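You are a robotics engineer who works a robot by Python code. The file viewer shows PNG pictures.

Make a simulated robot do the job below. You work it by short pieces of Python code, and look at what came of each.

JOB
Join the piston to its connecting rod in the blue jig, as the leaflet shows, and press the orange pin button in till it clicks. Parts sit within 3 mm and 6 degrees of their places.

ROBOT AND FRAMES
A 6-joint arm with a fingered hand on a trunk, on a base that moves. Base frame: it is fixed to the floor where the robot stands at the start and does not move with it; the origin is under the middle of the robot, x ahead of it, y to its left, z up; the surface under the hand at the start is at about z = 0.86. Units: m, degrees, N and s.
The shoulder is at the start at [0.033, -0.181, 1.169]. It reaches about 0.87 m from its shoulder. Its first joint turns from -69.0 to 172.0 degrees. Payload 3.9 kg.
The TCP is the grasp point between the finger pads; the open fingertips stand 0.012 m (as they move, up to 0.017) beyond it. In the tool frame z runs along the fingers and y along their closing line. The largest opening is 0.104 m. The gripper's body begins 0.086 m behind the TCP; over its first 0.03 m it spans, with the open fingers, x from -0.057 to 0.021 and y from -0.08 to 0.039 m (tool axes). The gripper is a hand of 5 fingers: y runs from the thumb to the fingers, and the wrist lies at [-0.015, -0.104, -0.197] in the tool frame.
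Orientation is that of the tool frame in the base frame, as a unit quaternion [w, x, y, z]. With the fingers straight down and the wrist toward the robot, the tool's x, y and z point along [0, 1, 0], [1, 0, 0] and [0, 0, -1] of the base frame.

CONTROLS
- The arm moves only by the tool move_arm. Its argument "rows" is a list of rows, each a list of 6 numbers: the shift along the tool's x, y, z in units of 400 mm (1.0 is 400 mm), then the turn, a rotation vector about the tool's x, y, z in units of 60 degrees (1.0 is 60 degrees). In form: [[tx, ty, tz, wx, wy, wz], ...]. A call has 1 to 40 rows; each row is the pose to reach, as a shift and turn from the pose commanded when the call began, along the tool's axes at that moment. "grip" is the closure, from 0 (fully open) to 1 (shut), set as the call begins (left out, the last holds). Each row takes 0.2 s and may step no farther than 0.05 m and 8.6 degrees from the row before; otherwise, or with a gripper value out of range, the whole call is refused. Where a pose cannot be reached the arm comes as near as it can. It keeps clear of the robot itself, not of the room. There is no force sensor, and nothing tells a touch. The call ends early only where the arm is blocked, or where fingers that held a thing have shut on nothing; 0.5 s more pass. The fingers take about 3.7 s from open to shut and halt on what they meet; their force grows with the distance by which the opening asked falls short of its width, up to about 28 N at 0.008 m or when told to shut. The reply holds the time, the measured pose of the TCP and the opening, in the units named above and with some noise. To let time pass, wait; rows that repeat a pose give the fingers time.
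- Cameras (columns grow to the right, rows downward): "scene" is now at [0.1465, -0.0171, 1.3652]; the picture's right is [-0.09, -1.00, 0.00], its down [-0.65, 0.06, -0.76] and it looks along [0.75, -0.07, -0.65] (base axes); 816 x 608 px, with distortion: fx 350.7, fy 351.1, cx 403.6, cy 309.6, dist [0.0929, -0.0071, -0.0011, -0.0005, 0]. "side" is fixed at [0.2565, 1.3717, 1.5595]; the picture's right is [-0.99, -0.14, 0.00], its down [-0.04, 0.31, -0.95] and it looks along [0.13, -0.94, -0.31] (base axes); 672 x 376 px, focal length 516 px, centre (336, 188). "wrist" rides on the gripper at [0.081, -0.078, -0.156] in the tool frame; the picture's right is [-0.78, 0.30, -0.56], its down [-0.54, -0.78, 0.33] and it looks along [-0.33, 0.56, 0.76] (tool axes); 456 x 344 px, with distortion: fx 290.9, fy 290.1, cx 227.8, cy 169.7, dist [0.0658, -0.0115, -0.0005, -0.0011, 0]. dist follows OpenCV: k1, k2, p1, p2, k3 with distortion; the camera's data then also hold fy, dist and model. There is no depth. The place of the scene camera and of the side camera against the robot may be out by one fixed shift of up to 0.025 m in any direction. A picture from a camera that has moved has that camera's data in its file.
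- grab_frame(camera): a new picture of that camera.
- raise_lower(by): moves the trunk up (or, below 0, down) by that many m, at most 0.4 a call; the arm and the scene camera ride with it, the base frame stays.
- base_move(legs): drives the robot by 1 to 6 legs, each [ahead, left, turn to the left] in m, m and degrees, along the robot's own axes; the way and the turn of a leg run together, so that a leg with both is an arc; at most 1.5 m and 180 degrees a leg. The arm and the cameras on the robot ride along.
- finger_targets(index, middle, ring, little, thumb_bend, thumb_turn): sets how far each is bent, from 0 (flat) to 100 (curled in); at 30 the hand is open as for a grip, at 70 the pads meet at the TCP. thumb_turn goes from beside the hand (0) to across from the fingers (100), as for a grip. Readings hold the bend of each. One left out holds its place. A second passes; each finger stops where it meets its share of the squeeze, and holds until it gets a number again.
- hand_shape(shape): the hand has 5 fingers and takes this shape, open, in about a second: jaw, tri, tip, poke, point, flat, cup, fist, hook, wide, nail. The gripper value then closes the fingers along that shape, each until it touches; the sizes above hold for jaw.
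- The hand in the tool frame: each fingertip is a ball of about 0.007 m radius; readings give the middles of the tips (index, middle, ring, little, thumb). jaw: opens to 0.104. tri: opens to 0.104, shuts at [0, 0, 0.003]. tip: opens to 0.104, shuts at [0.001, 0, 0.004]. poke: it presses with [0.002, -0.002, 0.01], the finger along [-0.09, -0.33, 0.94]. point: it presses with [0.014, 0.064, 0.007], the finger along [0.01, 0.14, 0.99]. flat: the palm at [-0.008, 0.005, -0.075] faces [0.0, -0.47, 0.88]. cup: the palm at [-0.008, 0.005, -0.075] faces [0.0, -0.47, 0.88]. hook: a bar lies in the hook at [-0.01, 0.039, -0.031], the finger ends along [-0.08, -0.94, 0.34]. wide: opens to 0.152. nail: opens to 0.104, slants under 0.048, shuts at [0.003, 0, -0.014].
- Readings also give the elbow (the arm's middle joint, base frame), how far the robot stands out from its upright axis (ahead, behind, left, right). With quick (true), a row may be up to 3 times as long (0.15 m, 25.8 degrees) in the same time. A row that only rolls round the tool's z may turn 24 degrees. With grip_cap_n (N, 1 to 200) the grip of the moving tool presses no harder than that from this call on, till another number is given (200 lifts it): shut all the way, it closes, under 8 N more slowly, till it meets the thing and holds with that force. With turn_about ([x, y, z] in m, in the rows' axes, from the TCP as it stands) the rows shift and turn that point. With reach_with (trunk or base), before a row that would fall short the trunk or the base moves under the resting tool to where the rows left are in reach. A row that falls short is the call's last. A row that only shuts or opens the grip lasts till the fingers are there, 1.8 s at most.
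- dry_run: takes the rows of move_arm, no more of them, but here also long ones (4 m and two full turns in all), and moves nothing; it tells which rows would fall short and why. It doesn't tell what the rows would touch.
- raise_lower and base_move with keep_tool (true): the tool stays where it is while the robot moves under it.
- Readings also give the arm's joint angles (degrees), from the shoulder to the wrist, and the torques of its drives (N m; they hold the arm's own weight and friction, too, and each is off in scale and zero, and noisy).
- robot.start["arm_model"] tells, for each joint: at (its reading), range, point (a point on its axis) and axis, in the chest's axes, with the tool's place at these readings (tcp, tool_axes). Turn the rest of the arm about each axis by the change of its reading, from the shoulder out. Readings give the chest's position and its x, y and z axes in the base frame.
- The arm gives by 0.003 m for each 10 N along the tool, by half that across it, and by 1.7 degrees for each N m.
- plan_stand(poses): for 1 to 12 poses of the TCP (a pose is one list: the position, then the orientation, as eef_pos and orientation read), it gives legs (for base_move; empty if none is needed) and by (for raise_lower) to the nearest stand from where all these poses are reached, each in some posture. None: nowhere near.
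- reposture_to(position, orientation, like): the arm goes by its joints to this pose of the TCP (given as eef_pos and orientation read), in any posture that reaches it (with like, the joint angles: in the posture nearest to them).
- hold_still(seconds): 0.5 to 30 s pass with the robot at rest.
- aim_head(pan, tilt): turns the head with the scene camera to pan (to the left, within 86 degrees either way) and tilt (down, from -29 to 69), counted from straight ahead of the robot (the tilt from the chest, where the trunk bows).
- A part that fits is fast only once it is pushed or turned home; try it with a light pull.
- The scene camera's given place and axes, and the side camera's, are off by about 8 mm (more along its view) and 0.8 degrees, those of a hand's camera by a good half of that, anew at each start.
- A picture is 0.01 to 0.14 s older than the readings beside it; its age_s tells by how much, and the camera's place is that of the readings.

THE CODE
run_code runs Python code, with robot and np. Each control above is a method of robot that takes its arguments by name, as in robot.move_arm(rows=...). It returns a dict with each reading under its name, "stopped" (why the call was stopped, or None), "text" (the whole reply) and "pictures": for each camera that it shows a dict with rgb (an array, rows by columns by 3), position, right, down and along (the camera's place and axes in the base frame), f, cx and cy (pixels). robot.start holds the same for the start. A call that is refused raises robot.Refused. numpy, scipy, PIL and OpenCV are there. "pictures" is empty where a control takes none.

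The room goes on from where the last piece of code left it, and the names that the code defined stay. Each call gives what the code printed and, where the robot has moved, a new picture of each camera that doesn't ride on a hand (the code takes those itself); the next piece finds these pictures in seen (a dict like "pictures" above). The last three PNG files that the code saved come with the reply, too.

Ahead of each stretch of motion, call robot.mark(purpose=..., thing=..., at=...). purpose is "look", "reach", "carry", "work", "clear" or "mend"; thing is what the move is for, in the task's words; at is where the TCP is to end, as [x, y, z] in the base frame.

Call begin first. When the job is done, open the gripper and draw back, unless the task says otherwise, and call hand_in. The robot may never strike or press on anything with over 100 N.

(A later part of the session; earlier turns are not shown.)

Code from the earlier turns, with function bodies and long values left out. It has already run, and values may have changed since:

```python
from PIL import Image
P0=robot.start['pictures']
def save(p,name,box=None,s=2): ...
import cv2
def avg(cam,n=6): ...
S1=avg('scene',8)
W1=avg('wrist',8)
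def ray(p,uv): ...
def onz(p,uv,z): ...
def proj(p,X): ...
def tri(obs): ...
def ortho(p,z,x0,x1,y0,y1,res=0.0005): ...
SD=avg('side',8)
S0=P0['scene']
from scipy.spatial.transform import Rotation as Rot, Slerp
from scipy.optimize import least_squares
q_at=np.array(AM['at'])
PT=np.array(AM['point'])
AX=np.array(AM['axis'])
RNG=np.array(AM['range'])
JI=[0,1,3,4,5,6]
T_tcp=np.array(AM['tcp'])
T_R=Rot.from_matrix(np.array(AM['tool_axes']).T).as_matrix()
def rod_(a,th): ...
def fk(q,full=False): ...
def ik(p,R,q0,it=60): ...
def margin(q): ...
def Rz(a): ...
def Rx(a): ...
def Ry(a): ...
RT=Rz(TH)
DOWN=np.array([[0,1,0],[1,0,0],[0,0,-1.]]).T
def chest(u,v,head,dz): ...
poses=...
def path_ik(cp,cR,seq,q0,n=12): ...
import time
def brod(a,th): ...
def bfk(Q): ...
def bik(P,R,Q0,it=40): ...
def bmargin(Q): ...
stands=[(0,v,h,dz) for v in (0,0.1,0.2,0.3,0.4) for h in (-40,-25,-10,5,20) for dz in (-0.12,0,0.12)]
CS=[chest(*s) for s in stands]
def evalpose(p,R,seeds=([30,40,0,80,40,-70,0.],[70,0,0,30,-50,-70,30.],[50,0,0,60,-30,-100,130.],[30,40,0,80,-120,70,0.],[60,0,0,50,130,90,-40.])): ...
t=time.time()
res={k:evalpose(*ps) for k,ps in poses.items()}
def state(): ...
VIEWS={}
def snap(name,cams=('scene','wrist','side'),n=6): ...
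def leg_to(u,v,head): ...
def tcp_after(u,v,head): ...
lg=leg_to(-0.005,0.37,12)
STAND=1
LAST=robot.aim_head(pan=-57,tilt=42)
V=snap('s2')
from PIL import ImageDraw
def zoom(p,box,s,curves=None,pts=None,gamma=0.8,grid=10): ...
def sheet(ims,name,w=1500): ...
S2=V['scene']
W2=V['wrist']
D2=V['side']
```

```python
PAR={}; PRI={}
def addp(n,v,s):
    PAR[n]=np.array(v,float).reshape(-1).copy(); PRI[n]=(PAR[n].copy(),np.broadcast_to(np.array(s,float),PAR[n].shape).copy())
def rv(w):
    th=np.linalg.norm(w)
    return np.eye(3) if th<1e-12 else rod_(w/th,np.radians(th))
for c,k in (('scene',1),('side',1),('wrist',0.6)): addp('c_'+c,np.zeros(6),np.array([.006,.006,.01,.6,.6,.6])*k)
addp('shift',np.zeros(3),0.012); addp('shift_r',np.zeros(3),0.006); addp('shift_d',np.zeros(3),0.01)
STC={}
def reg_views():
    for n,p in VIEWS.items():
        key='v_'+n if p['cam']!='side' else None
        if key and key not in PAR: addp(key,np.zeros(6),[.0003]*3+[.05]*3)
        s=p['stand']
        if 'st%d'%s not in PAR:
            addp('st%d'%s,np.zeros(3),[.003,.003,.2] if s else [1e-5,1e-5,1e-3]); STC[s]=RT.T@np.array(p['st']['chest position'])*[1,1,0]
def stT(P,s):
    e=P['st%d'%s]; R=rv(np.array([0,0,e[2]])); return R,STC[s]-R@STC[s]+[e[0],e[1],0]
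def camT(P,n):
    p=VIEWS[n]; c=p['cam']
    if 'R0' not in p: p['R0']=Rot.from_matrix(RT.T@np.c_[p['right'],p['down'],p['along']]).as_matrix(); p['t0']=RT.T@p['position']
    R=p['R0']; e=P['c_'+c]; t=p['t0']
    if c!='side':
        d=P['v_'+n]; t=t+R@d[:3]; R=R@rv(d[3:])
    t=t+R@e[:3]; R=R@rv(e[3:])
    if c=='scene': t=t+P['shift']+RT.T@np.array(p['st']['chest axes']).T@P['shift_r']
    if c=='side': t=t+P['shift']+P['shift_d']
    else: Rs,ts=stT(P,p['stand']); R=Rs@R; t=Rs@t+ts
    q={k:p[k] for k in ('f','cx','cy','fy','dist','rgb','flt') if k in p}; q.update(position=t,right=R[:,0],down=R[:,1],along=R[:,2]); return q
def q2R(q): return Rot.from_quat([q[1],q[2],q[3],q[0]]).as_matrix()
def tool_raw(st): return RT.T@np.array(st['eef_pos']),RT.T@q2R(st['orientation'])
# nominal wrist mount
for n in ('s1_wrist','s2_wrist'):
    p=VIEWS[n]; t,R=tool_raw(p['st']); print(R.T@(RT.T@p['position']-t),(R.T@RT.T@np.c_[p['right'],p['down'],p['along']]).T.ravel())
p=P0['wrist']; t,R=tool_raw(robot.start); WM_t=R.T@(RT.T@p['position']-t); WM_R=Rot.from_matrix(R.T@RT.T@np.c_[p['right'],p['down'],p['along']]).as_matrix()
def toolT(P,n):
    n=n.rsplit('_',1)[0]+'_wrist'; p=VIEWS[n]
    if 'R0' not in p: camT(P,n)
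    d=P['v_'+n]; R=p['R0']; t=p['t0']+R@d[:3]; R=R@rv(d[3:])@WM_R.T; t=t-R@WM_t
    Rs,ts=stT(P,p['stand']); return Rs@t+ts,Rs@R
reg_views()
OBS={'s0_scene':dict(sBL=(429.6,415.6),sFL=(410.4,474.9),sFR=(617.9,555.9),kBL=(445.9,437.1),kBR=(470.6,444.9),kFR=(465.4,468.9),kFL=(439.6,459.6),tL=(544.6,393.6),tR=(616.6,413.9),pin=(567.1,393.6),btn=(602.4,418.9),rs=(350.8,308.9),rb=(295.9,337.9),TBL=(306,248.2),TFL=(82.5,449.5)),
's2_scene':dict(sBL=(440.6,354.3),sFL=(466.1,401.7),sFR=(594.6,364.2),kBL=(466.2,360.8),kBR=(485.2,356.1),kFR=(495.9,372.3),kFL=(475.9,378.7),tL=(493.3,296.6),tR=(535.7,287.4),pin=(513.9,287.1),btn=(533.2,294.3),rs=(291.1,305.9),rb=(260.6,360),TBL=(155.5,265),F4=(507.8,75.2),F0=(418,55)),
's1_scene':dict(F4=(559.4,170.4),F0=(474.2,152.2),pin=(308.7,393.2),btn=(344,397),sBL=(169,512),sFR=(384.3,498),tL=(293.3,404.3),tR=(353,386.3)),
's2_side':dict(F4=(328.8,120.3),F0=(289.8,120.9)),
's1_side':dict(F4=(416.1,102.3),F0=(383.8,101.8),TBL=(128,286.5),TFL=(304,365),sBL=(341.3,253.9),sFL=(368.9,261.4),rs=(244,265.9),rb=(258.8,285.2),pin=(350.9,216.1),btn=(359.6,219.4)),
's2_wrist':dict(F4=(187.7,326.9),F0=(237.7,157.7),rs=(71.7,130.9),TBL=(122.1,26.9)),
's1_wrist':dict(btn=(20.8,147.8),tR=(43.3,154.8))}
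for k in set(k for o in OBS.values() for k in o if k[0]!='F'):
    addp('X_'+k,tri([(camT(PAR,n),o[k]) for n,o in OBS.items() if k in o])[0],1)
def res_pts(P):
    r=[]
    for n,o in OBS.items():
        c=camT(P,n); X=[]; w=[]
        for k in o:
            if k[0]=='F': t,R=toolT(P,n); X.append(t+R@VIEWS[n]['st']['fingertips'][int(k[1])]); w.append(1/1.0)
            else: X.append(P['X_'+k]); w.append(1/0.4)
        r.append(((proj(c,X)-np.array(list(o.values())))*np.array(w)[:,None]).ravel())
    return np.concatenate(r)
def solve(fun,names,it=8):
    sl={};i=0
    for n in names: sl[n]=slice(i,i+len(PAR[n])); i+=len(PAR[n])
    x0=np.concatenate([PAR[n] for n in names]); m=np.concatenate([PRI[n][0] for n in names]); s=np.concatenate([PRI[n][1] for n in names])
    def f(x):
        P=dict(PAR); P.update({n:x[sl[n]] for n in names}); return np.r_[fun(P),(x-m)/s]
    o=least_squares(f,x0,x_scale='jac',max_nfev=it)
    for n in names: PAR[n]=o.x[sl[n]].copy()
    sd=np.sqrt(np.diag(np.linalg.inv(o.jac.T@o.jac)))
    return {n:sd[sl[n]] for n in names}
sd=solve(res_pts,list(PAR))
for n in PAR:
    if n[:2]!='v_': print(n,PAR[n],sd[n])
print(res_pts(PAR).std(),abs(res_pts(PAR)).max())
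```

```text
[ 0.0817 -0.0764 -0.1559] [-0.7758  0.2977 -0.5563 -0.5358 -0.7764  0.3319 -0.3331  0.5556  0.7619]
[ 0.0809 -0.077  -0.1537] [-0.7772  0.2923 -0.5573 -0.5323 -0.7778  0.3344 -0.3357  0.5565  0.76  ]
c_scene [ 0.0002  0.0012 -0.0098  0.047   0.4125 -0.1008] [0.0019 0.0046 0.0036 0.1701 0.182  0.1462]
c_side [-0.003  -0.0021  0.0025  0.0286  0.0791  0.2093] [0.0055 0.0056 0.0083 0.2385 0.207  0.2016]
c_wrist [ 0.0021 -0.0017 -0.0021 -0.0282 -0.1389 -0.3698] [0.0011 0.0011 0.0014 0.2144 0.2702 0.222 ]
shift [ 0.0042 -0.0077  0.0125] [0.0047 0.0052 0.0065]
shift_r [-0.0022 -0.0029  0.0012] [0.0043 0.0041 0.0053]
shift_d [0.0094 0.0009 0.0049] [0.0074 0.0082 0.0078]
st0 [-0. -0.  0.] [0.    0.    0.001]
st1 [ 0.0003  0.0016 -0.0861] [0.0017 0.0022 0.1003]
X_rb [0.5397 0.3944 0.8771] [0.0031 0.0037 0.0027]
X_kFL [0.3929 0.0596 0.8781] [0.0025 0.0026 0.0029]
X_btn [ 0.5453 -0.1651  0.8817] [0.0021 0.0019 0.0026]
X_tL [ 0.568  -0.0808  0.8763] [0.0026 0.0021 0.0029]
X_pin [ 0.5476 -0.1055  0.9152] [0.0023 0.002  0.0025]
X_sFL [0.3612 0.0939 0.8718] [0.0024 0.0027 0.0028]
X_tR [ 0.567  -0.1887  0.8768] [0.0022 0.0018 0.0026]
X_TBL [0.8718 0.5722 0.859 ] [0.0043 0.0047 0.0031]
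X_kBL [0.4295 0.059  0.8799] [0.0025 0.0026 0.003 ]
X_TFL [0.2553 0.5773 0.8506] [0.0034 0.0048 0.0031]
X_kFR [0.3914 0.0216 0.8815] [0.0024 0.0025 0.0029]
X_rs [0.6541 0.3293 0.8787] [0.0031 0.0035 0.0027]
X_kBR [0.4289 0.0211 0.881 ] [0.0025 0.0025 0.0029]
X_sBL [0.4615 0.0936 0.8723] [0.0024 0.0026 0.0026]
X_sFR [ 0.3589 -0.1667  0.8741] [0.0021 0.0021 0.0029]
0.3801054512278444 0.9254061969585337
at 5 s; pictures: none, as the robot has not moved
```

```python
E3=np.eye(3); Z3=np.zeros(3)
class Mdl:
    def __init__(s): s.c=[]; s.solids=[]; s.holes=[]
    def line(s,a,b): s.c.append((*a,b[0]-a[0],b[1]-a[1],b[2]-a[2],0,0,0,0,0,0,0,0,1))
    def circ(s,c,ax,r,t0=0,t1=2*np.pi): s.c.append((*c,0,0,0,*(r*E3[(ax+1)%3]),*(r*E3[(ax+2)%3]),0,t0,t1))
    def sil(s,a,b,r):
        for g in (1,-1): s.c.append((*a,b[0]-a[0],b[1]-a[1],b[2]-a[2],0,0,0,0,0,0,g*r,0,1))
    def rect(s,x0,x1,y0,y1,z):
        s.line((x0,y0,z),(x1,y0,z)); s.line((x1,y0,z),(x1,y1,z)); s.line((x1,y1,z),(x0,y1,z)); s.line((x0,y1,z),(x0,y0,z))
    def box(s,x0,x1,y0,y1,z0,z1):
        s.rect(x0,x1,y0,y1,z0); s.rect(x0,x1,y0,y1,z1)
        for x in (x0,x1):
            for y in (y0,y1): s.line((x,y,z0),(x,y,z1))
        s.solids.append(sbox(x0,x1,y0,y1,z0,z1))
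    def cyl(s,x,y,r,z0,z1):
        s.circ((x,y,z0),2,r); s.circ((x,y,z1),2,r); s.sil((x,y,z0),(x,y,z1),r); s.solids.append(scyl(x,y,r,z0,z1))
    def sdf(s,X):
        d=np.full(len(X),1e3)
        for f in s.solids: d=np.minimum(d,f(X))
        for f in s.holes: d=np.maximum(d,-f(X))
        return d
def sbox(x0,x1,y0,y1,z0,z1): return lambda X: np.maximum(np.array([x0,y0,z0])-X,X-np.array([x1,y1,z1])).max(1)
def scyl(x,y,r,z0,z1,ax=2): return lambda X: np.maximum(np.hypot(X[:,(ax+1)%3]-x,X[:,(ax+2)%3]-y)-r,np.maximum(z0-X[:,ax],X[:,ax]-z1))
DIM={}
def adddims(n,s=3,**k): DIM[n]=list(k); addp('d_'+n,list(k.values()),s)
class NS: pass
def dims(P,n): o=NS(); o.__dict__.update(zip(DIM[n],P['d_'+n].tolist())); return o
# models in mm
adddims('table',s=20,w=610)
def m_table(P):
    d=dims(P,'table'); m=Mdl(); m.line((0,0,0),(d.w,0,0)); m.line((d.w,0,0),(d.w,-1000,0)); return m
adddims('jig',hw=60,y0=-222,y1=59,h=10,sx=50,sy0=-212,sy1=49,sh=12,kw=18.5,ky0=-24,ky1=14,kh=20,kr=10.5,bw=50,by0=-205,by1=-104,bh=38,ry1=-117,ri=44,rh=46,pw=30,py0=28,py1=36,ph=30,sr=6)
def m_jig(P):
    d=dims(P,'jig'); m=Mdl()
    m.box(-d.hw,d.hw,d.y0,d.y1,0,d.h); m.box(-d.kw,d.kw,d.ky0,d.ky1,d.h,d.kh); m.circ((0,0,d.kh),2,d.kr)
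    m.box(-d.bw,d.bw,d.by0,d.by1,d.h,d.bh); m.box(-d.bw,-d.ri,d.by0,d.ry1,d.bh,d.rh); m.box(d.ri,d.bw,d.by0,d.ry1,d.bh,d.rh)
    m.box(-d.pw,d.pw,d.py0,d.py1,d.h,d.ph); return m
adddims('tray',x0=-25,x1=29,y0=-91,y1=33,h=15,sx=20.5,sy0=-83.5,sy1=24.5,sr=4,sh=16)
def m_tray(P):
    d=dims(P,'tray'); m=Mdl(); m.box(-27,d.x1,-62,d.y1+29,0,d.h); return m
adddims('pin',r=9,ri=5.5)
PINL=50
def m_pin(P):  # origin at top
    d=dims(P,'pin'); m=Mdl(); m.circ((0,0,0),2,d.r); m.circ((0,0,0),2,d.ri); m.sil((0,0,0),(0,0,-38),d.r); m.solids.append(scyl(0,0,d.r,-PINL,0)); return m
adddims('btn',r=9,h=5)
def m_btn(P):
    d=dims(P,'btn'); m=Mdl(); m.cyl(0,0,d.r,-d.h,0); return m
# piston: origin at pin axis x piston axis, +y crown, +z open bore
adddims('pis',R=35,Ri=32,yc=27,ys=-22,yb=-15,f=29,g=11,bw=17,yr=15,br=9,bh=5,hr=9.5)
def m_pis(P):
    d=dims(P,'pis'); m=Mdl(); a=np.arccos(min(d.f/d.R,.999)); ai=np.arccos(min(d.f/d.Ri,.999)); xw=d.R*np.sin(a)
    m.circ((0,d.yc,0),1,d.R)
    for o in (0,np.pi): m.circ((0,d.ys,0),1,d.R,o+a,o+np.pi-a); m.circ((0,d.ys,0),1,d.Ri,o+ai,o+np.pi-ai)
    m.sil((0,d.ys,0),(0,d.yc,0),d.R)
    for g in (1,-1):
        m.line((-d.bw,d.yb,g*d.g),(d.bw,d.yb,g*d.g)); m.line((-d.bw,d.yb,g*d.f),(d.bw,d.yb,g*d.f))
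        for h in (1,-1): m.line((h*d.bw,d.yb,g*d.g),(h*d.bw,d.yb,g*(d.f-4))); m.line((h*xw,d.ys,g*d.f),(h*xw,d.yr,g*d.f))
    m.circ((0,0,d.f),2,d.hr)
    c=scyl(0,0,d.R,d.ys,d.yc,1); ci=scyl(0,0,d.Ri,-99,d.yr,1)
    m.solids+=[scyl(0,0,d.R,d.yr,d.yc,1),lambda X:np.maximum(np.maximum(c(X),-ci(X)),abs(X[:,2])-d.f),sbox(-d.bw,d.bw,d.yb,d.yc,d.g,d.f),sbox(-d.bw,d.bw,d.yb,d.yc,-d.f,-d.g)]
    m.cyl(0,0,d.br,-d.f-d.bh,-d.f); return m
# rod: origin at small end centre, mid thickness, big end toward -y
adddims('rod',L=131,rs=13.5,rsi=9.3,hs=10,rb=29,rbi=21,hb=10,w0=8.5,w1=12,hk=7)
def m_rod(P):
    d=dims(P,'rod'); m=Mdl(); m.cyl(0,0,d.rs,-d.hs,d.hs); m.circ((0,0,d.hs),2,d.rsi); m.cyl(0,-d.L,d.rb,-d.hb,d.hb); m.circ((0,-d.L,d.hb),2,d.rbi)
    for g in (1,-1):
        for h in (1,-1): m.line((g*d.w0,-18,h*d.hk),(g*d.w1,-88,h*d.hk))
    m.solids.append(lambda X:np.maximum(sbox(-50,50,-110,-10,-d.hk,d.hk)(X),abs(X[:,0])-(d.w0+(d.w1-d.w0)*(-18-X[:,1])/70)))
    m.solids+=[sbox(-40,-24,-d.L-28,-d.L+18,-d.hb-1,d.hb+1),sbox(24,40,-d.L-28,-d.L+18,-d.hb-1,d.hb+1),sbox(-16,16,-d.L+24,-d.L+38,-d.hb-1,d.hb+1)]
    m.holes+=[scyl(0,0,d.rsi,-30,30),scyl(0,-d.L,d.rbi,-30,30)]; return m
MOD=dict(table=m_table,jig=m_jig,tray=m_tray,pin=m_pin,btn=m_btn,pis=m_pis,rod=m_rod)
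addp('zt',[0.859],0.005)
def rz(a): a=np.radians(a); c,s=np.cos(a),np.sin(a); return np.array([[c,-s,0],[s,c,0],[0,0,1]])
def flat(k): return lambda P,n:(np.array([P[k][0],P[k][1],P['zt'][0]]),rz(P[k][2]))
for k,v in dict(p_table=[0.2585,0.574,-0.4],p_jig=[0.4105,0.045,-0.4],p_tray=[0.548,-0.135,-0.4],p_pis0=[0.798,0.243,0],p_rod0=[0.654,0.3293,-119.6]).items(): addp(k,v,[.02,.02,10])
addp('p_pin0',[0.5476,-0.1055,0.9152],.02); addp('p_btn0',[0.5453,-0.1651,0.8827],.02)
RXm=Rx(-90)
INS={'table':('table',flat('p_table')),'jig':('jig',flat('p_jig')),'tray':('tray',flat('p_tray')),
 'pin0':('pin',lambda P,n:(P['p_pin0'],E3)),'btn0':('btn',lambda P,n:(P['p_btn0'],E3)),
 'pis0':('pis',lambda P,n:(np.r_[P['p_pis0'][:2],P['zt'][0]+dims(P,'pis').yc/1e3],rz(P['p_pis0'][2])@RXm)),
 'rod0':('rod',lambda P,n:(np.r_[P['p_rod0'][:2],P['zt'][0]+dims(P,'rod').hb/1e3],rz(P['p_rod0'][2])))}
def cpts(C,s,camloc):
    t=(C[:,13]+(C[:,14]-C[:,13])*s)[:,None]
    X=C[:,0:3]+C[:,3:6]*t+C[:,6:9]*np.cos(t)+C[:,9:12]*np.sin(t)
    k=C[:,12]!=0
    if k.any():
        B=C[k,3:6]/np.linalg.norm(C[k,3:6],axis=1,keepdims=True); w=camloc-C[k,0:3]; w=w-B*(w*B).sum(1,keepdims=True); D=np.linalg.norm(w,axis=1,keepdims=True); w=w/D
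        r=C[k,12:13]; cs=np.minimum(abs(r)/D,1); X[k]+=abs(r)*cs*w+r*np.sqrt(1-cs**2)*np.cross(B,w)
    return X
VI={}; EXC={}
def visible(n,step=1.5,insts=None):
    P=PAR; c=camT(P,n); H,W=c['rgb'].shape[:2]; insts=insts or VI[n]
    ms={i:(MOD[INS[i][0]](P),*INS[i][1](P,n)) for i in insts}; out={}
    mask=np.zeros((H,W),np.uint8)
    for poly in EXC.get(n,[]): cv2.fillPoly(mask,[np.array(poly,np.int32)],1)
    for i,(m,t,R) in ms.items():
        C=np.array(m.c,float); cl=R.T@(c['position']-t)*1e3; w=lambda X:X@R.T/1e3+t
        ci=[];ss=[]
        for j in range(len(C)):
            Xw=w(cpts(C[[j]*9],np.linspace(0,1,9),cl)); dv=Xw-c['position']; dv/=np.linalg.norm(dv,axis=1,keepdims=True)
            L=np.linalg.norm(np.diff(dv,axis=0),axis=1).sum()*c['f']; k=int(min(max(L/step,0),60))
            ci+=[j]*k; ss+=list((np.arange(k)+.5)/max(k,1))
        ci=np.array(ci,int); ss=np.array(ss)
        if not len(ci): continue
        Xl=cpts(C[ci],ss,cl); X=w(Xl); dv=c['position']-X; dv/=np.linalg.norm(dv,axis=1,keepdims=True)
        uv=proj(c,X); ok=(-dv@c['along']>0.5)&(uv[:,0]>4)&(uv[:,0]<W-5)&(uv[:,1]>4)&(uv[:,1]<H-5)
        if m.solids: ok&=m.sdf(Xl)<0.5
        ok[ok]=mask[uv[ok,1].astype(int),uv[ok,0].astype(int)]==0
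        ci,ss,X,dv,uv=ci[ok],ss[ok],X[ok],dv[ok],uv[ok]
        if not len(ci): continue
        ds=np.r_[np.arange(.4,6,.4),np.arange(6,40,1),np.arange(40,200,2.5)]/1e3
        Y=(X[:,None]+dv[:,None]*ds[None,:,None]).reshape(-1,3); ok=np.ones(len(X),bool)
        for i2,(m2,t2,R2) in ms.items():
            if m2.solids: ok&=m2.sdf((Y-t2)@R2*1e3).reshape(len(X),-1).min(1)>-0.15
        ci,ss,uv=ci[ok],ss[ok],uv[ok]
        if not len(ci): continue
        tg=proj(c,w(cpts(C[ci],ss+1e-4,cl)))-uv; tg/=np.linalg.norm(tg,axis=1,keepdims=True)
        out[i]=dict(ci=ci,s=ss,uv=uv,n=np.c_[-tg[:,1],tg[:,0]])
    return out
from scipy.ndimage import map_coordinates
MEAS={}
def measure(n,rad=2.0,thr=7,sep=2.2,only=None):
    vis=visible(n); img=VIEWS[n]['flt']
    if only is None: MEAS[n]={}
    if not vis: return
    allu=np.concatenate([v['uv'] for v in vis.values()]); offs=np.arange(-rad-1,rad+1.01,.25)
    for i,v in vis.items():
        if only is not None and i not in only: continue
        uv,nn=v['uv'],v['n']; tg=np.c_[nn[:,1],-nn[:,0]]
        D=allu[None]-uv[:,None]; dn=(D*nn[:,None]).sum(2); dt=abs((D*tg[:,None]).sum(2))
        near=(dt<1.0)&(abs(dn)>0.35)
        up=np.where(near&(dn>0),dn,99).min(1); lo=np.where(near&(dn<0),-dn,99).min(1)
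        pr=0
        for a in (-.6,0,.6):
            Q=uv[:,None]+nn[:,None]*offs[None,:,None]+a*tg[:,None]
            pr=pr+cv2.remap(img,Q[...,0].astype(np.float32),Q[...,1].astype(np.float32),cv2.INTER_LANCZOS4)/3
        g=np.linalg.norm(pr[:,4:]-pr[:,:-4],axis=2)/np.sqrt(3); o=offs[2:-2]
        pk=(g[:,1:-1]>=g[:,:-2])&(g[:,1:-1]>g[:,2:]); oo=o[1:-1]
        sc=np.where(pk&(oo[None]<up[:,None]*.6)&(-oo[None]<lo[:,None]*.6),g[:,1:-1]*np.exp(-.5*(oo/rad)**2),0); j=sc.argmax(1); r=np.arange(len(uv))
        a,b,c=g[r,j],g[r,j+1],g[r,j+2]; off=oo[j]+.25*np.clip(.5*(a-c)/np.minimum(a-2*b+c,-1e-6),-1,1)
        ok=(sc[r,j]>0)&(b>thr)&(np.minimum(up,lo)>sep)
        w=np.minimum(b/25,1)/0.35
        MEAS[n].pop(i,None)
        if ok.any(): MEAS[n][i]=dict(ci=v['ci'][ok],s=v['s'][ok],n=nn[ok],m=(uv+nn*off[:,None])[ok],w=w[ok])
def res_edges(P,views=None,raw=False,only=None):
    r=[np.zeros(0)]; cache={}
    for n in (views or MEAS):
        c=camT(P,n)
        for i,v in MEAS[n].items():
            if only is not None and i not in only: continue
            k=INS[i][0]
            if k not in cache:
                key=P['d_'+k].tobytes()
                if CC.get(k,(None,))[0]!=key: CC[k]=(key,np.array(MOD[k](P).c,float))
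                cache[k]=CC[k][1]
            t,R=INS[i][1](P,n); X=cpts(cache[k][v['ci']],v['s'],R.T@(c['position']-t)*1e3)@R.T/1e3+t
            e=((proj(c,X)-v['m'])*v['n']).sum(1); r.append(e if raw else e*v['w'])
    r=np.concatenate(r)
    return r if raw else np.sign(r)*np.sqrt(np.log1p(r*r))
CC={}
def show(n,box,s,gamma=0.8,meas=True,insts=None):
    vis=visible(n,step=0.8,insts=insts); pts=[(v['uv'],(0,255,0)) for v in vis.values()]
    if meas and n in MEAS: pts+=[(v['m'],(255,0,255)) for v in MEAS[n].values()]
    return zoom(VIEWS[n],box,s,pts=pts,gamma=gamma,grid=10 if s>3.5 else 50)
def around(n,X,r,size=480,raw=False,**k):
    c=camT(PAR,n); uv=proj(c,X)[0]; h=int(np.ceil(r/((np.array(X)-c['position'])@c['along'])*c['f']))
    box=(int(uv[0])-h,int(uv[1])-h,int(uv[0])+h,int(uv[1])+h)
    return zoom(VIEWS[n],box,size/(2*h),**k) if raw else show(n,box,size/(2*h),**k)
def pd(n,sd=None): print(n,{k:round(v,1) for k,v in zip(DIM[n],PAR['d_'+n].tolist())})
for n in ('s0_scene','s1_scene','s1_side','s1_wrist','s2_scene','s2_wrist'): VI[n]=list(INS)
HANDW=[(225,150),(300,112),(340,112),(456,190),(456,344),(168,344),(170,310),(255,205),(290,195),(235,180)]
EXC['s2_scene']=[[(415,608),(420,470),(500,400),(535,368),(580,358),(605,362),(690,150),(816,100),(816,608)],[(528,255),(585,215),(588,150),(720,130),(700,300),(580,312)]]
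EXC['s0_scene']=[[(648,375),(760,262),(816,262),(816,530),(678,485)]]; EXC['s1_scene']=[[(365,340),(372,238),(570,210),(578,358),(402,412)]]
EXC['s1_side']=[[(340,208),(348,140),(410,120),(440,190),(384,221)]]
EXC['s1_wrist']=[HANDW,[(20,215),(155,98),(456,344),(120,344)]]; EXC['s2_wrist']=[HANDW]
for n in PAR:
    if n[:2]=='v_': PRI[n]=(np.zeros(6),np.array([.0007]*3+[.12]*3))
Xp=INS['pis0'][1](PAR,0)[0]
sheet([around(n,Xp,.06) for n in ('s0_scene','s1_scene','s2_scene','s2_wrist','s1_side')]+[around('s2_scene',[.59,.365,.87],.1)],'a.png')
sheet([show('s0_scene',(390,380,640,580),4),show('s2_scene',(425,275,605,420),4),show('s1_side',(330,205,420,275),8)],'b.png')
```

```text
at 5 s; pictures: a.png, b.png
```

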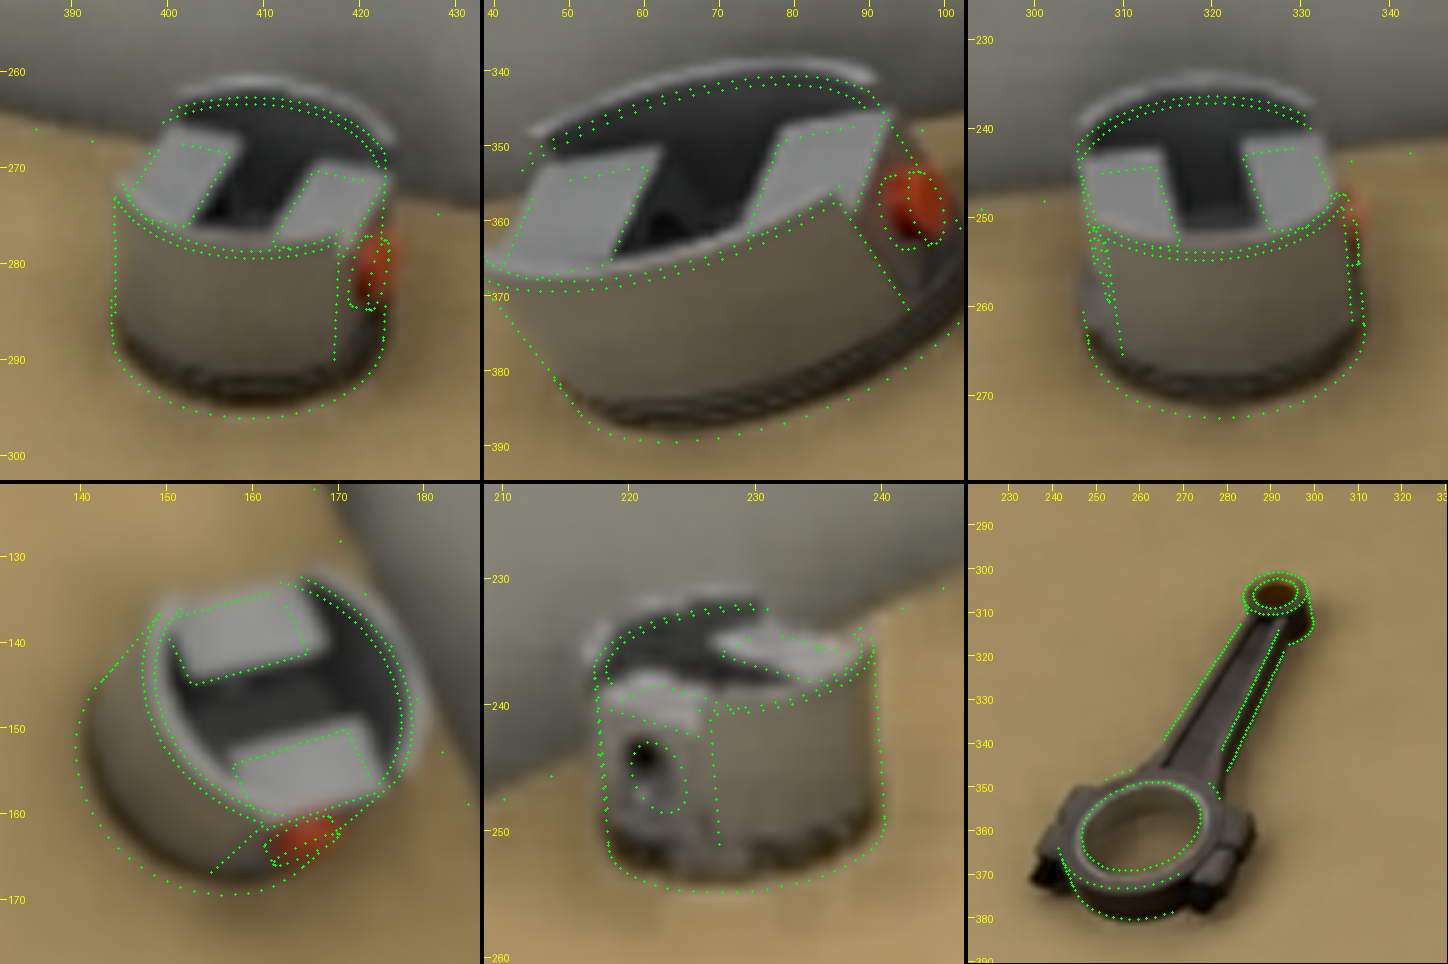

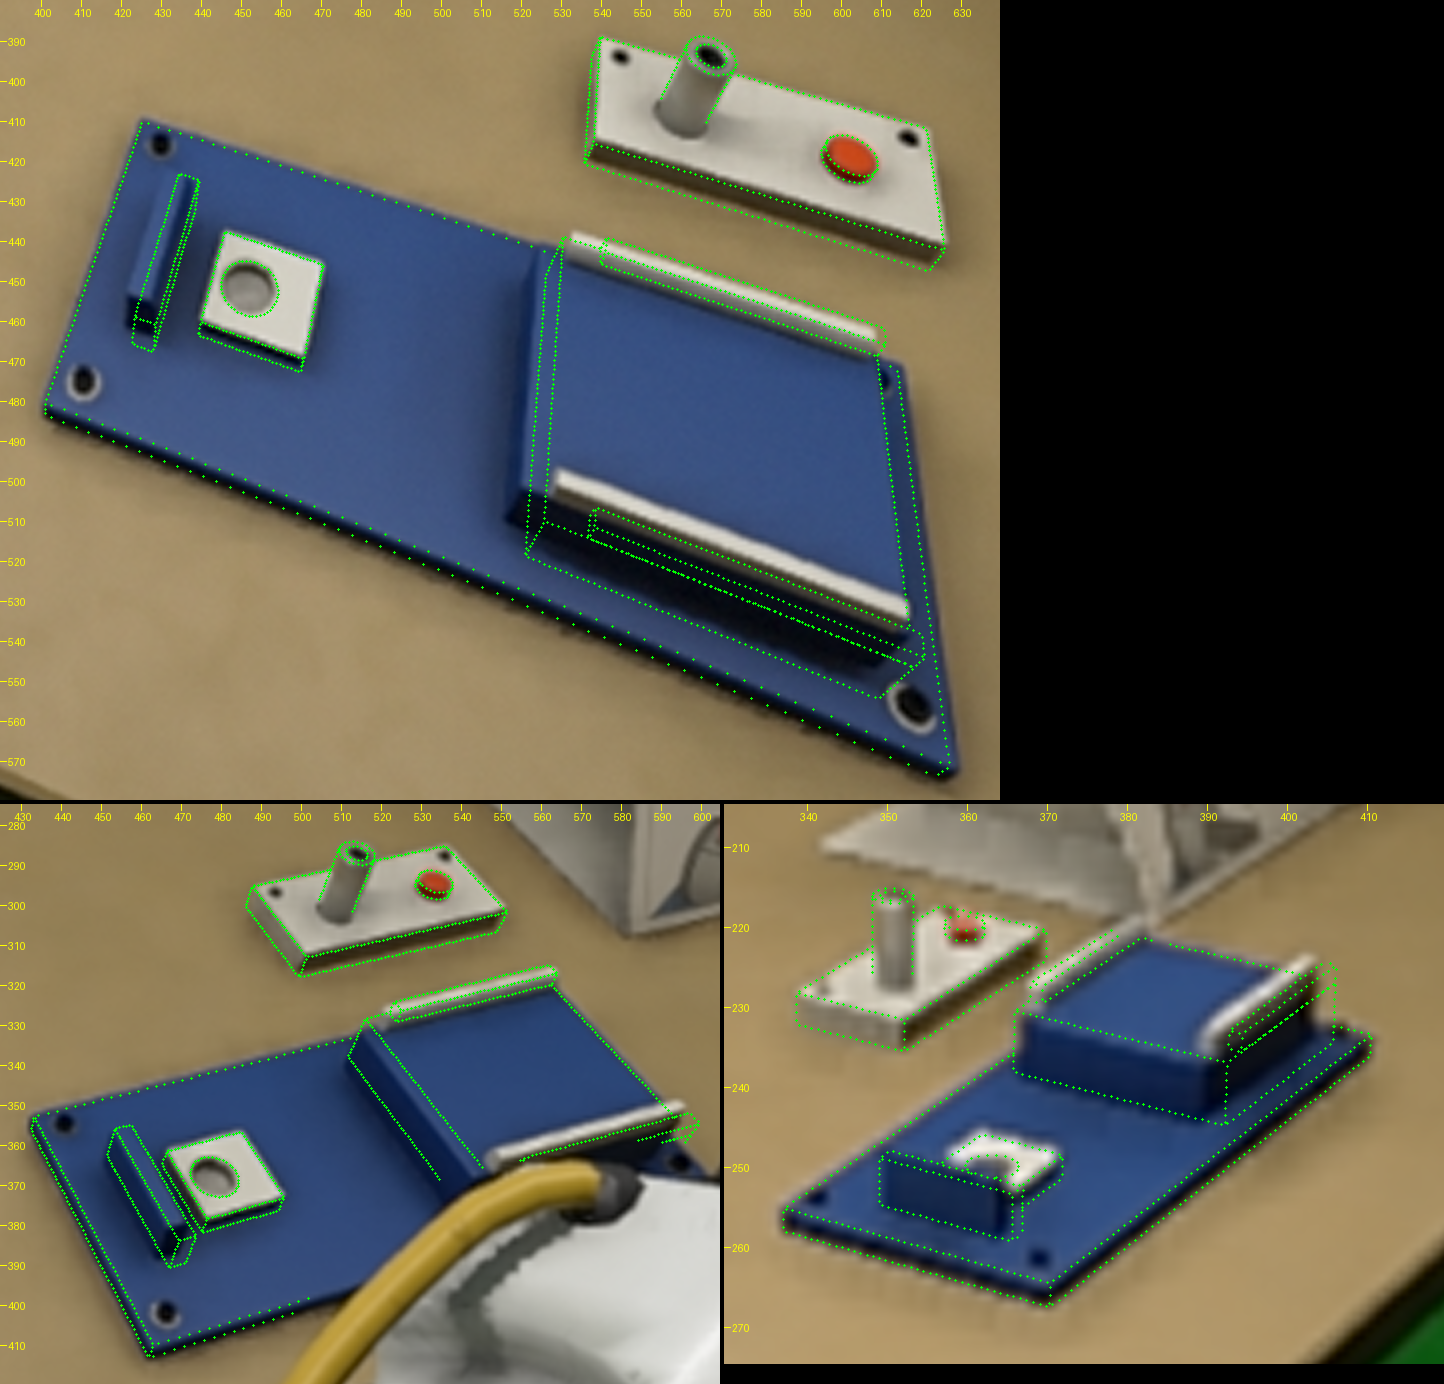

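```python
def setd(n,s=None,**k):
    for a,v in k.items():
        j=DIM[n].index(a); PAR['d_'+n][j]=v; PRI['d_'+n][0][j]=v
        if s: PRI['d_'+n][1][j]=s
setd('jig',bw=45,ri=39,by1=-98,ry1=-109,bh=35,rh=44,pw=25,py0=30,py1=38,kh=18,ph=29,by0=-203)
setd('pin',r=8.2); PAR['zt'][0]=0.862; PAR['p_pis0'][:2]=[0.8,0.2425]; PAR['p_tray'][0]+=.001; setd('tray',x1=27,h=14); setd('rod',rb=30,rbi=20)
def fitall(names=None,it=6,views=None):
    names=names or list(PAR)
    return solve(lambda P:np.r_[res_pts(P),res_edges(P,views)*0.6],names,it)
t=time.time()
for rad in (2.5,1.5,1.0):
    for n in VI: measure(n,rad=rad,sep=1.8)
    sd=fitall(); e=res_edges(PAR,raw=True); print(len(e),np.median(abs(e)),time.time()-t)
for n in PAR:
    if n[:2] not in('X_','d_'): print(n,PAR[n],sd[n])
for n in DIM: pd(n)
Xp=INS['pis0'][1](PAR,0)[0]
sheet([around(n,Xp,.06) for n in ('s0_scene','s1_scene','s2_scene','s2_wrist','s1_side')]+[around('s2_scene',[.59,.365,.87],.1)],'a.png')
sheet([show('s0_scene',(390,380,640,580),4),show('s2_scene',(425,275,605,420),4),show('s1_side',(330,205,420,275),8)],'b.png')
```

```text
3875 0.14351240652218925 4.674464464187622
3739 0.12090151078124345 10.624815940856934
3987 0.11737905915032366 16.913450956344604
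c_scene [ 0.0003  0.0002 -0.0092 -0.1376  0.2958 -0.1243] [0.0013 0.0044 0.0034 0.0902 0.16   0.1397]
c_side [-0.0025 -0.002   0.0044  0.0771  0.0206 -0.003 ] [0.0054 0.0054 0.0079 0.0597 0.1927 0.0767]
c_wrist [ 0.0035 -0.0022 -0.0035 -0.1334 -0.4339 -0.1014] [0.0007 0.0008 0.0011 0.1464 0.1705 0.1673]
shift [ 0.0039 -0.0092  0.013 ] [0.0051 0.0052 0.0061]
shift_r [-0.0017 -0.0021  0.0017] [0.0044 0.0044 0.0052]
shift_d [ 0.0091 -0.0012  0.0039] [0.0072 0.0076 0.0069]
v_s0_scene [ 0.0001 -0.0001 -0.0001  0.01   -0.0157  0.0246] [0.0007 0.0006 0.0006 0.0746 0.0773 0.0773]
st0 [-0.  0.  0.] [0.    0.    0.001]
v_s1_scene [ 0.0001 -0.0001 -0.0001 -0.0395 -0.0125 -0.0255] [0.0007 0.0006 0.0006 0.0756 0.0787 0.0755]
v_s1_wrist [-0.0002 -0.0001  0.0001  0.009   0.0063  0.0344] [0.0007 0.0007 0.0006 0.1025 0.1009 0.102 ]
v_s2_scene [-0.0001  0.0002  0.0002  0.0241  0.0401 -0.0041] [0.0007 0.0006 0.0006 0.0749 0.0872 0.085 ]
st1 [-0.0001 -0.0008 -0.0185] [0.0016 0.0017 0.099 ]
v_s2_wrist [ 0.0001  0.0002 -0.     -0.0125 -0.0753 -0.0481] [0.0007 0.0007 0.0006 0.1003 0.1003 0.1002]
zt [0.8623] [0.0018]
p_table [ 0.2568  0.5728 -0.2354] [0.0143 0.0035 0.1938]
p_jig [ 0.4085  0.0462 -0.1858] [0.0018 0.0018 0.1931]
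p_tray [ 0.5481 -0.1335 -0.1963] [0.0016 0.0014 0.2135]
p_pis0 [ 0.7957  0.2429 -3.3632] [0.0026 0.0025 0.6675]
p_rod0 [   0.65      0.3286 -119.1736] [0.0026 0.0026 0.2383]
p_pin0 [ 0.5434 -0.1035  0.9188] [0.0017 0.0015 0.0018]
p_btn0 [ 0.5433 -0.1633  0.8851] [0.0016 0.0014 0.0018]
table {'w': 608.1}
jig {'hw': 61.0, 'y0': -223.7, 'y1': 59.4, 'h': 10.9, 'sx': 50.0, 'sy0': -212.0, 'sy1': 49.0, 'sh': 12.0, 'kw': 18.1, 'ky0': -24.3, 'ky1': 13.5, 'kh': 20.9, 'kr': 9.9, 'bw': 43.4, 'by0': -203.7, 'by1': -96.2, 'bh': 39.4, 'ry1': -108.8, 'ri': 36.6, 'rh': 45.8, 'pw': 25.8, 'py0': 28.7, 'py1': 39.8, 'ph': 36.6, 'sr': 6.0}
tray {'x0': -25.0, 'x1': 25.5, 'y0': -91.0, 'y1': 32.8, 'h': 15.2, 'sx': 20.5, 'sy0': -83.5, 'sy1': 24.5, 'sr': 4.0, 'sh': 16.0}
pin {'r': 8.6, 'ri': 4.7}
btn {'r': 8.6, 'h': 6.4}
pis {'R': 34.8, 'Ri': 33.8, 'yc': 27.9, 'ys': -21.4, 'yb': -14.5, 'f': 30.1, 'g': 9.9, 'bw': 19.2, 'yr': 15.0, 'br': 8.6, 'bh': 4.6, 'hr': 9.2}
rod {'L': 131.3, 'rs': 12.8, 'rsi': 8.1, 'hs': 9.5, 'rb': 28.8, 'rbi': 21.0, 'hb': 9.3, 'w0': 8.3, 'w1': 11.7, 'hk': 6.2}
at 5 s; pictures: a.png, b.png
```

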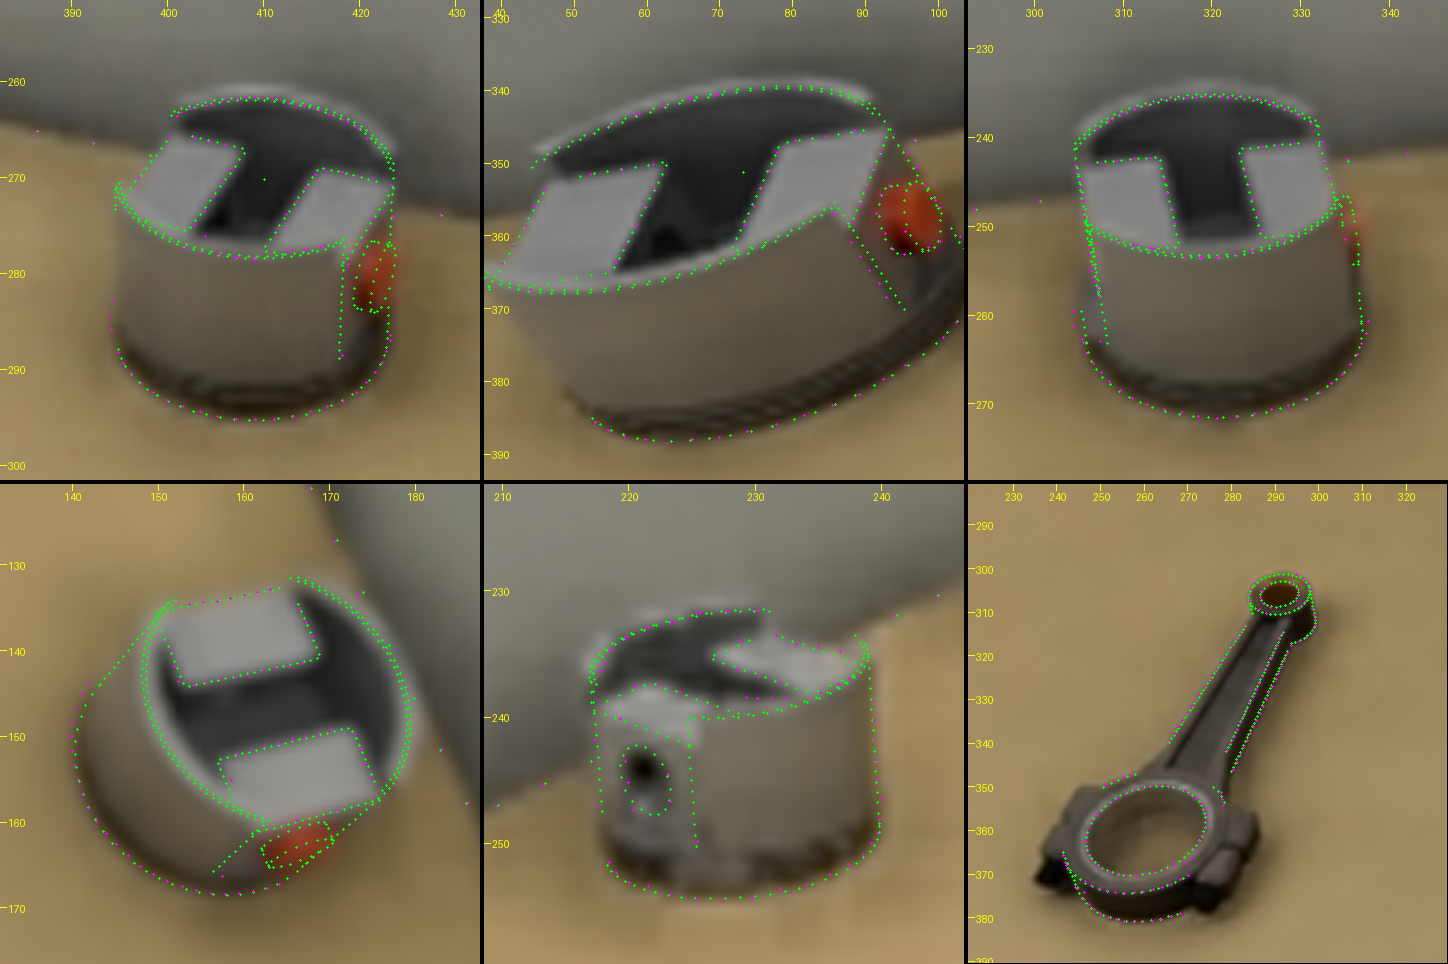

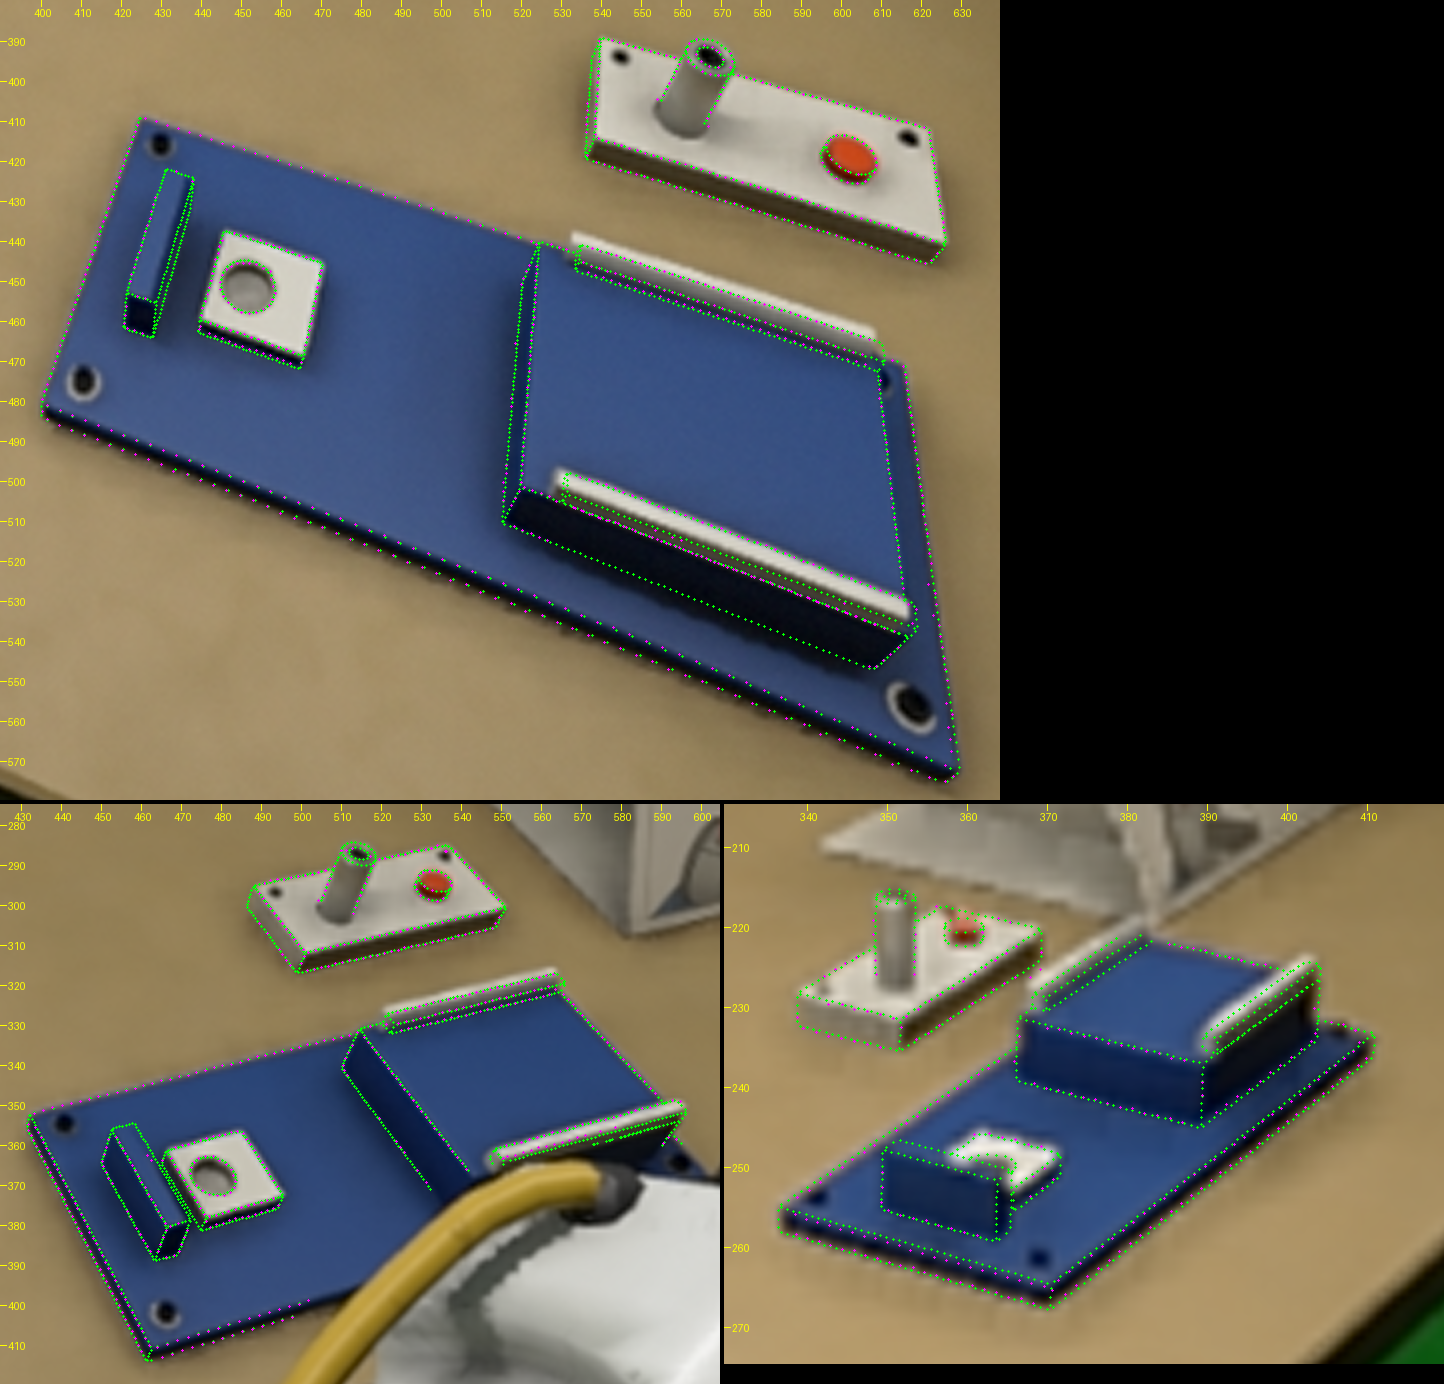

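```python
ims=[]
for n in ('s0_scene','s2_scene','s1_side'):
    c=camT(PAR,n); u=0.87
    vs=np.arange(0.66,0.44,-0.0003); zs=np.arange(0.98,0.86,-0.0003)
    ZZ,VV=np.meshgrid(zs,vs,indexing='ij'); uv=proj(c,np.c_[np.full(ZZ.size,u),VV.ravel(),ZZ.ravel()]).astype(np.float32)
    a=cv2.remap(c['rgb'],uv[:,0].reshape(ZZ.shape),uv[:,1].reshape(ZZ.shape),cv2.INTER_CUBIC); ims.append(Image.fromarray((255*(a/255)**.6).astype(np.uint8))); print(n,c['position'])
sheet(ims,'a.png',w=800)
```

```text
s0_scene [0.1369 0.0315 1.3861]
s2_scene [0.1276 0.3293 1.3783]
s1_side [-0.3248  1.3397  1.5769]
at 5 s; pictures: a.png
```

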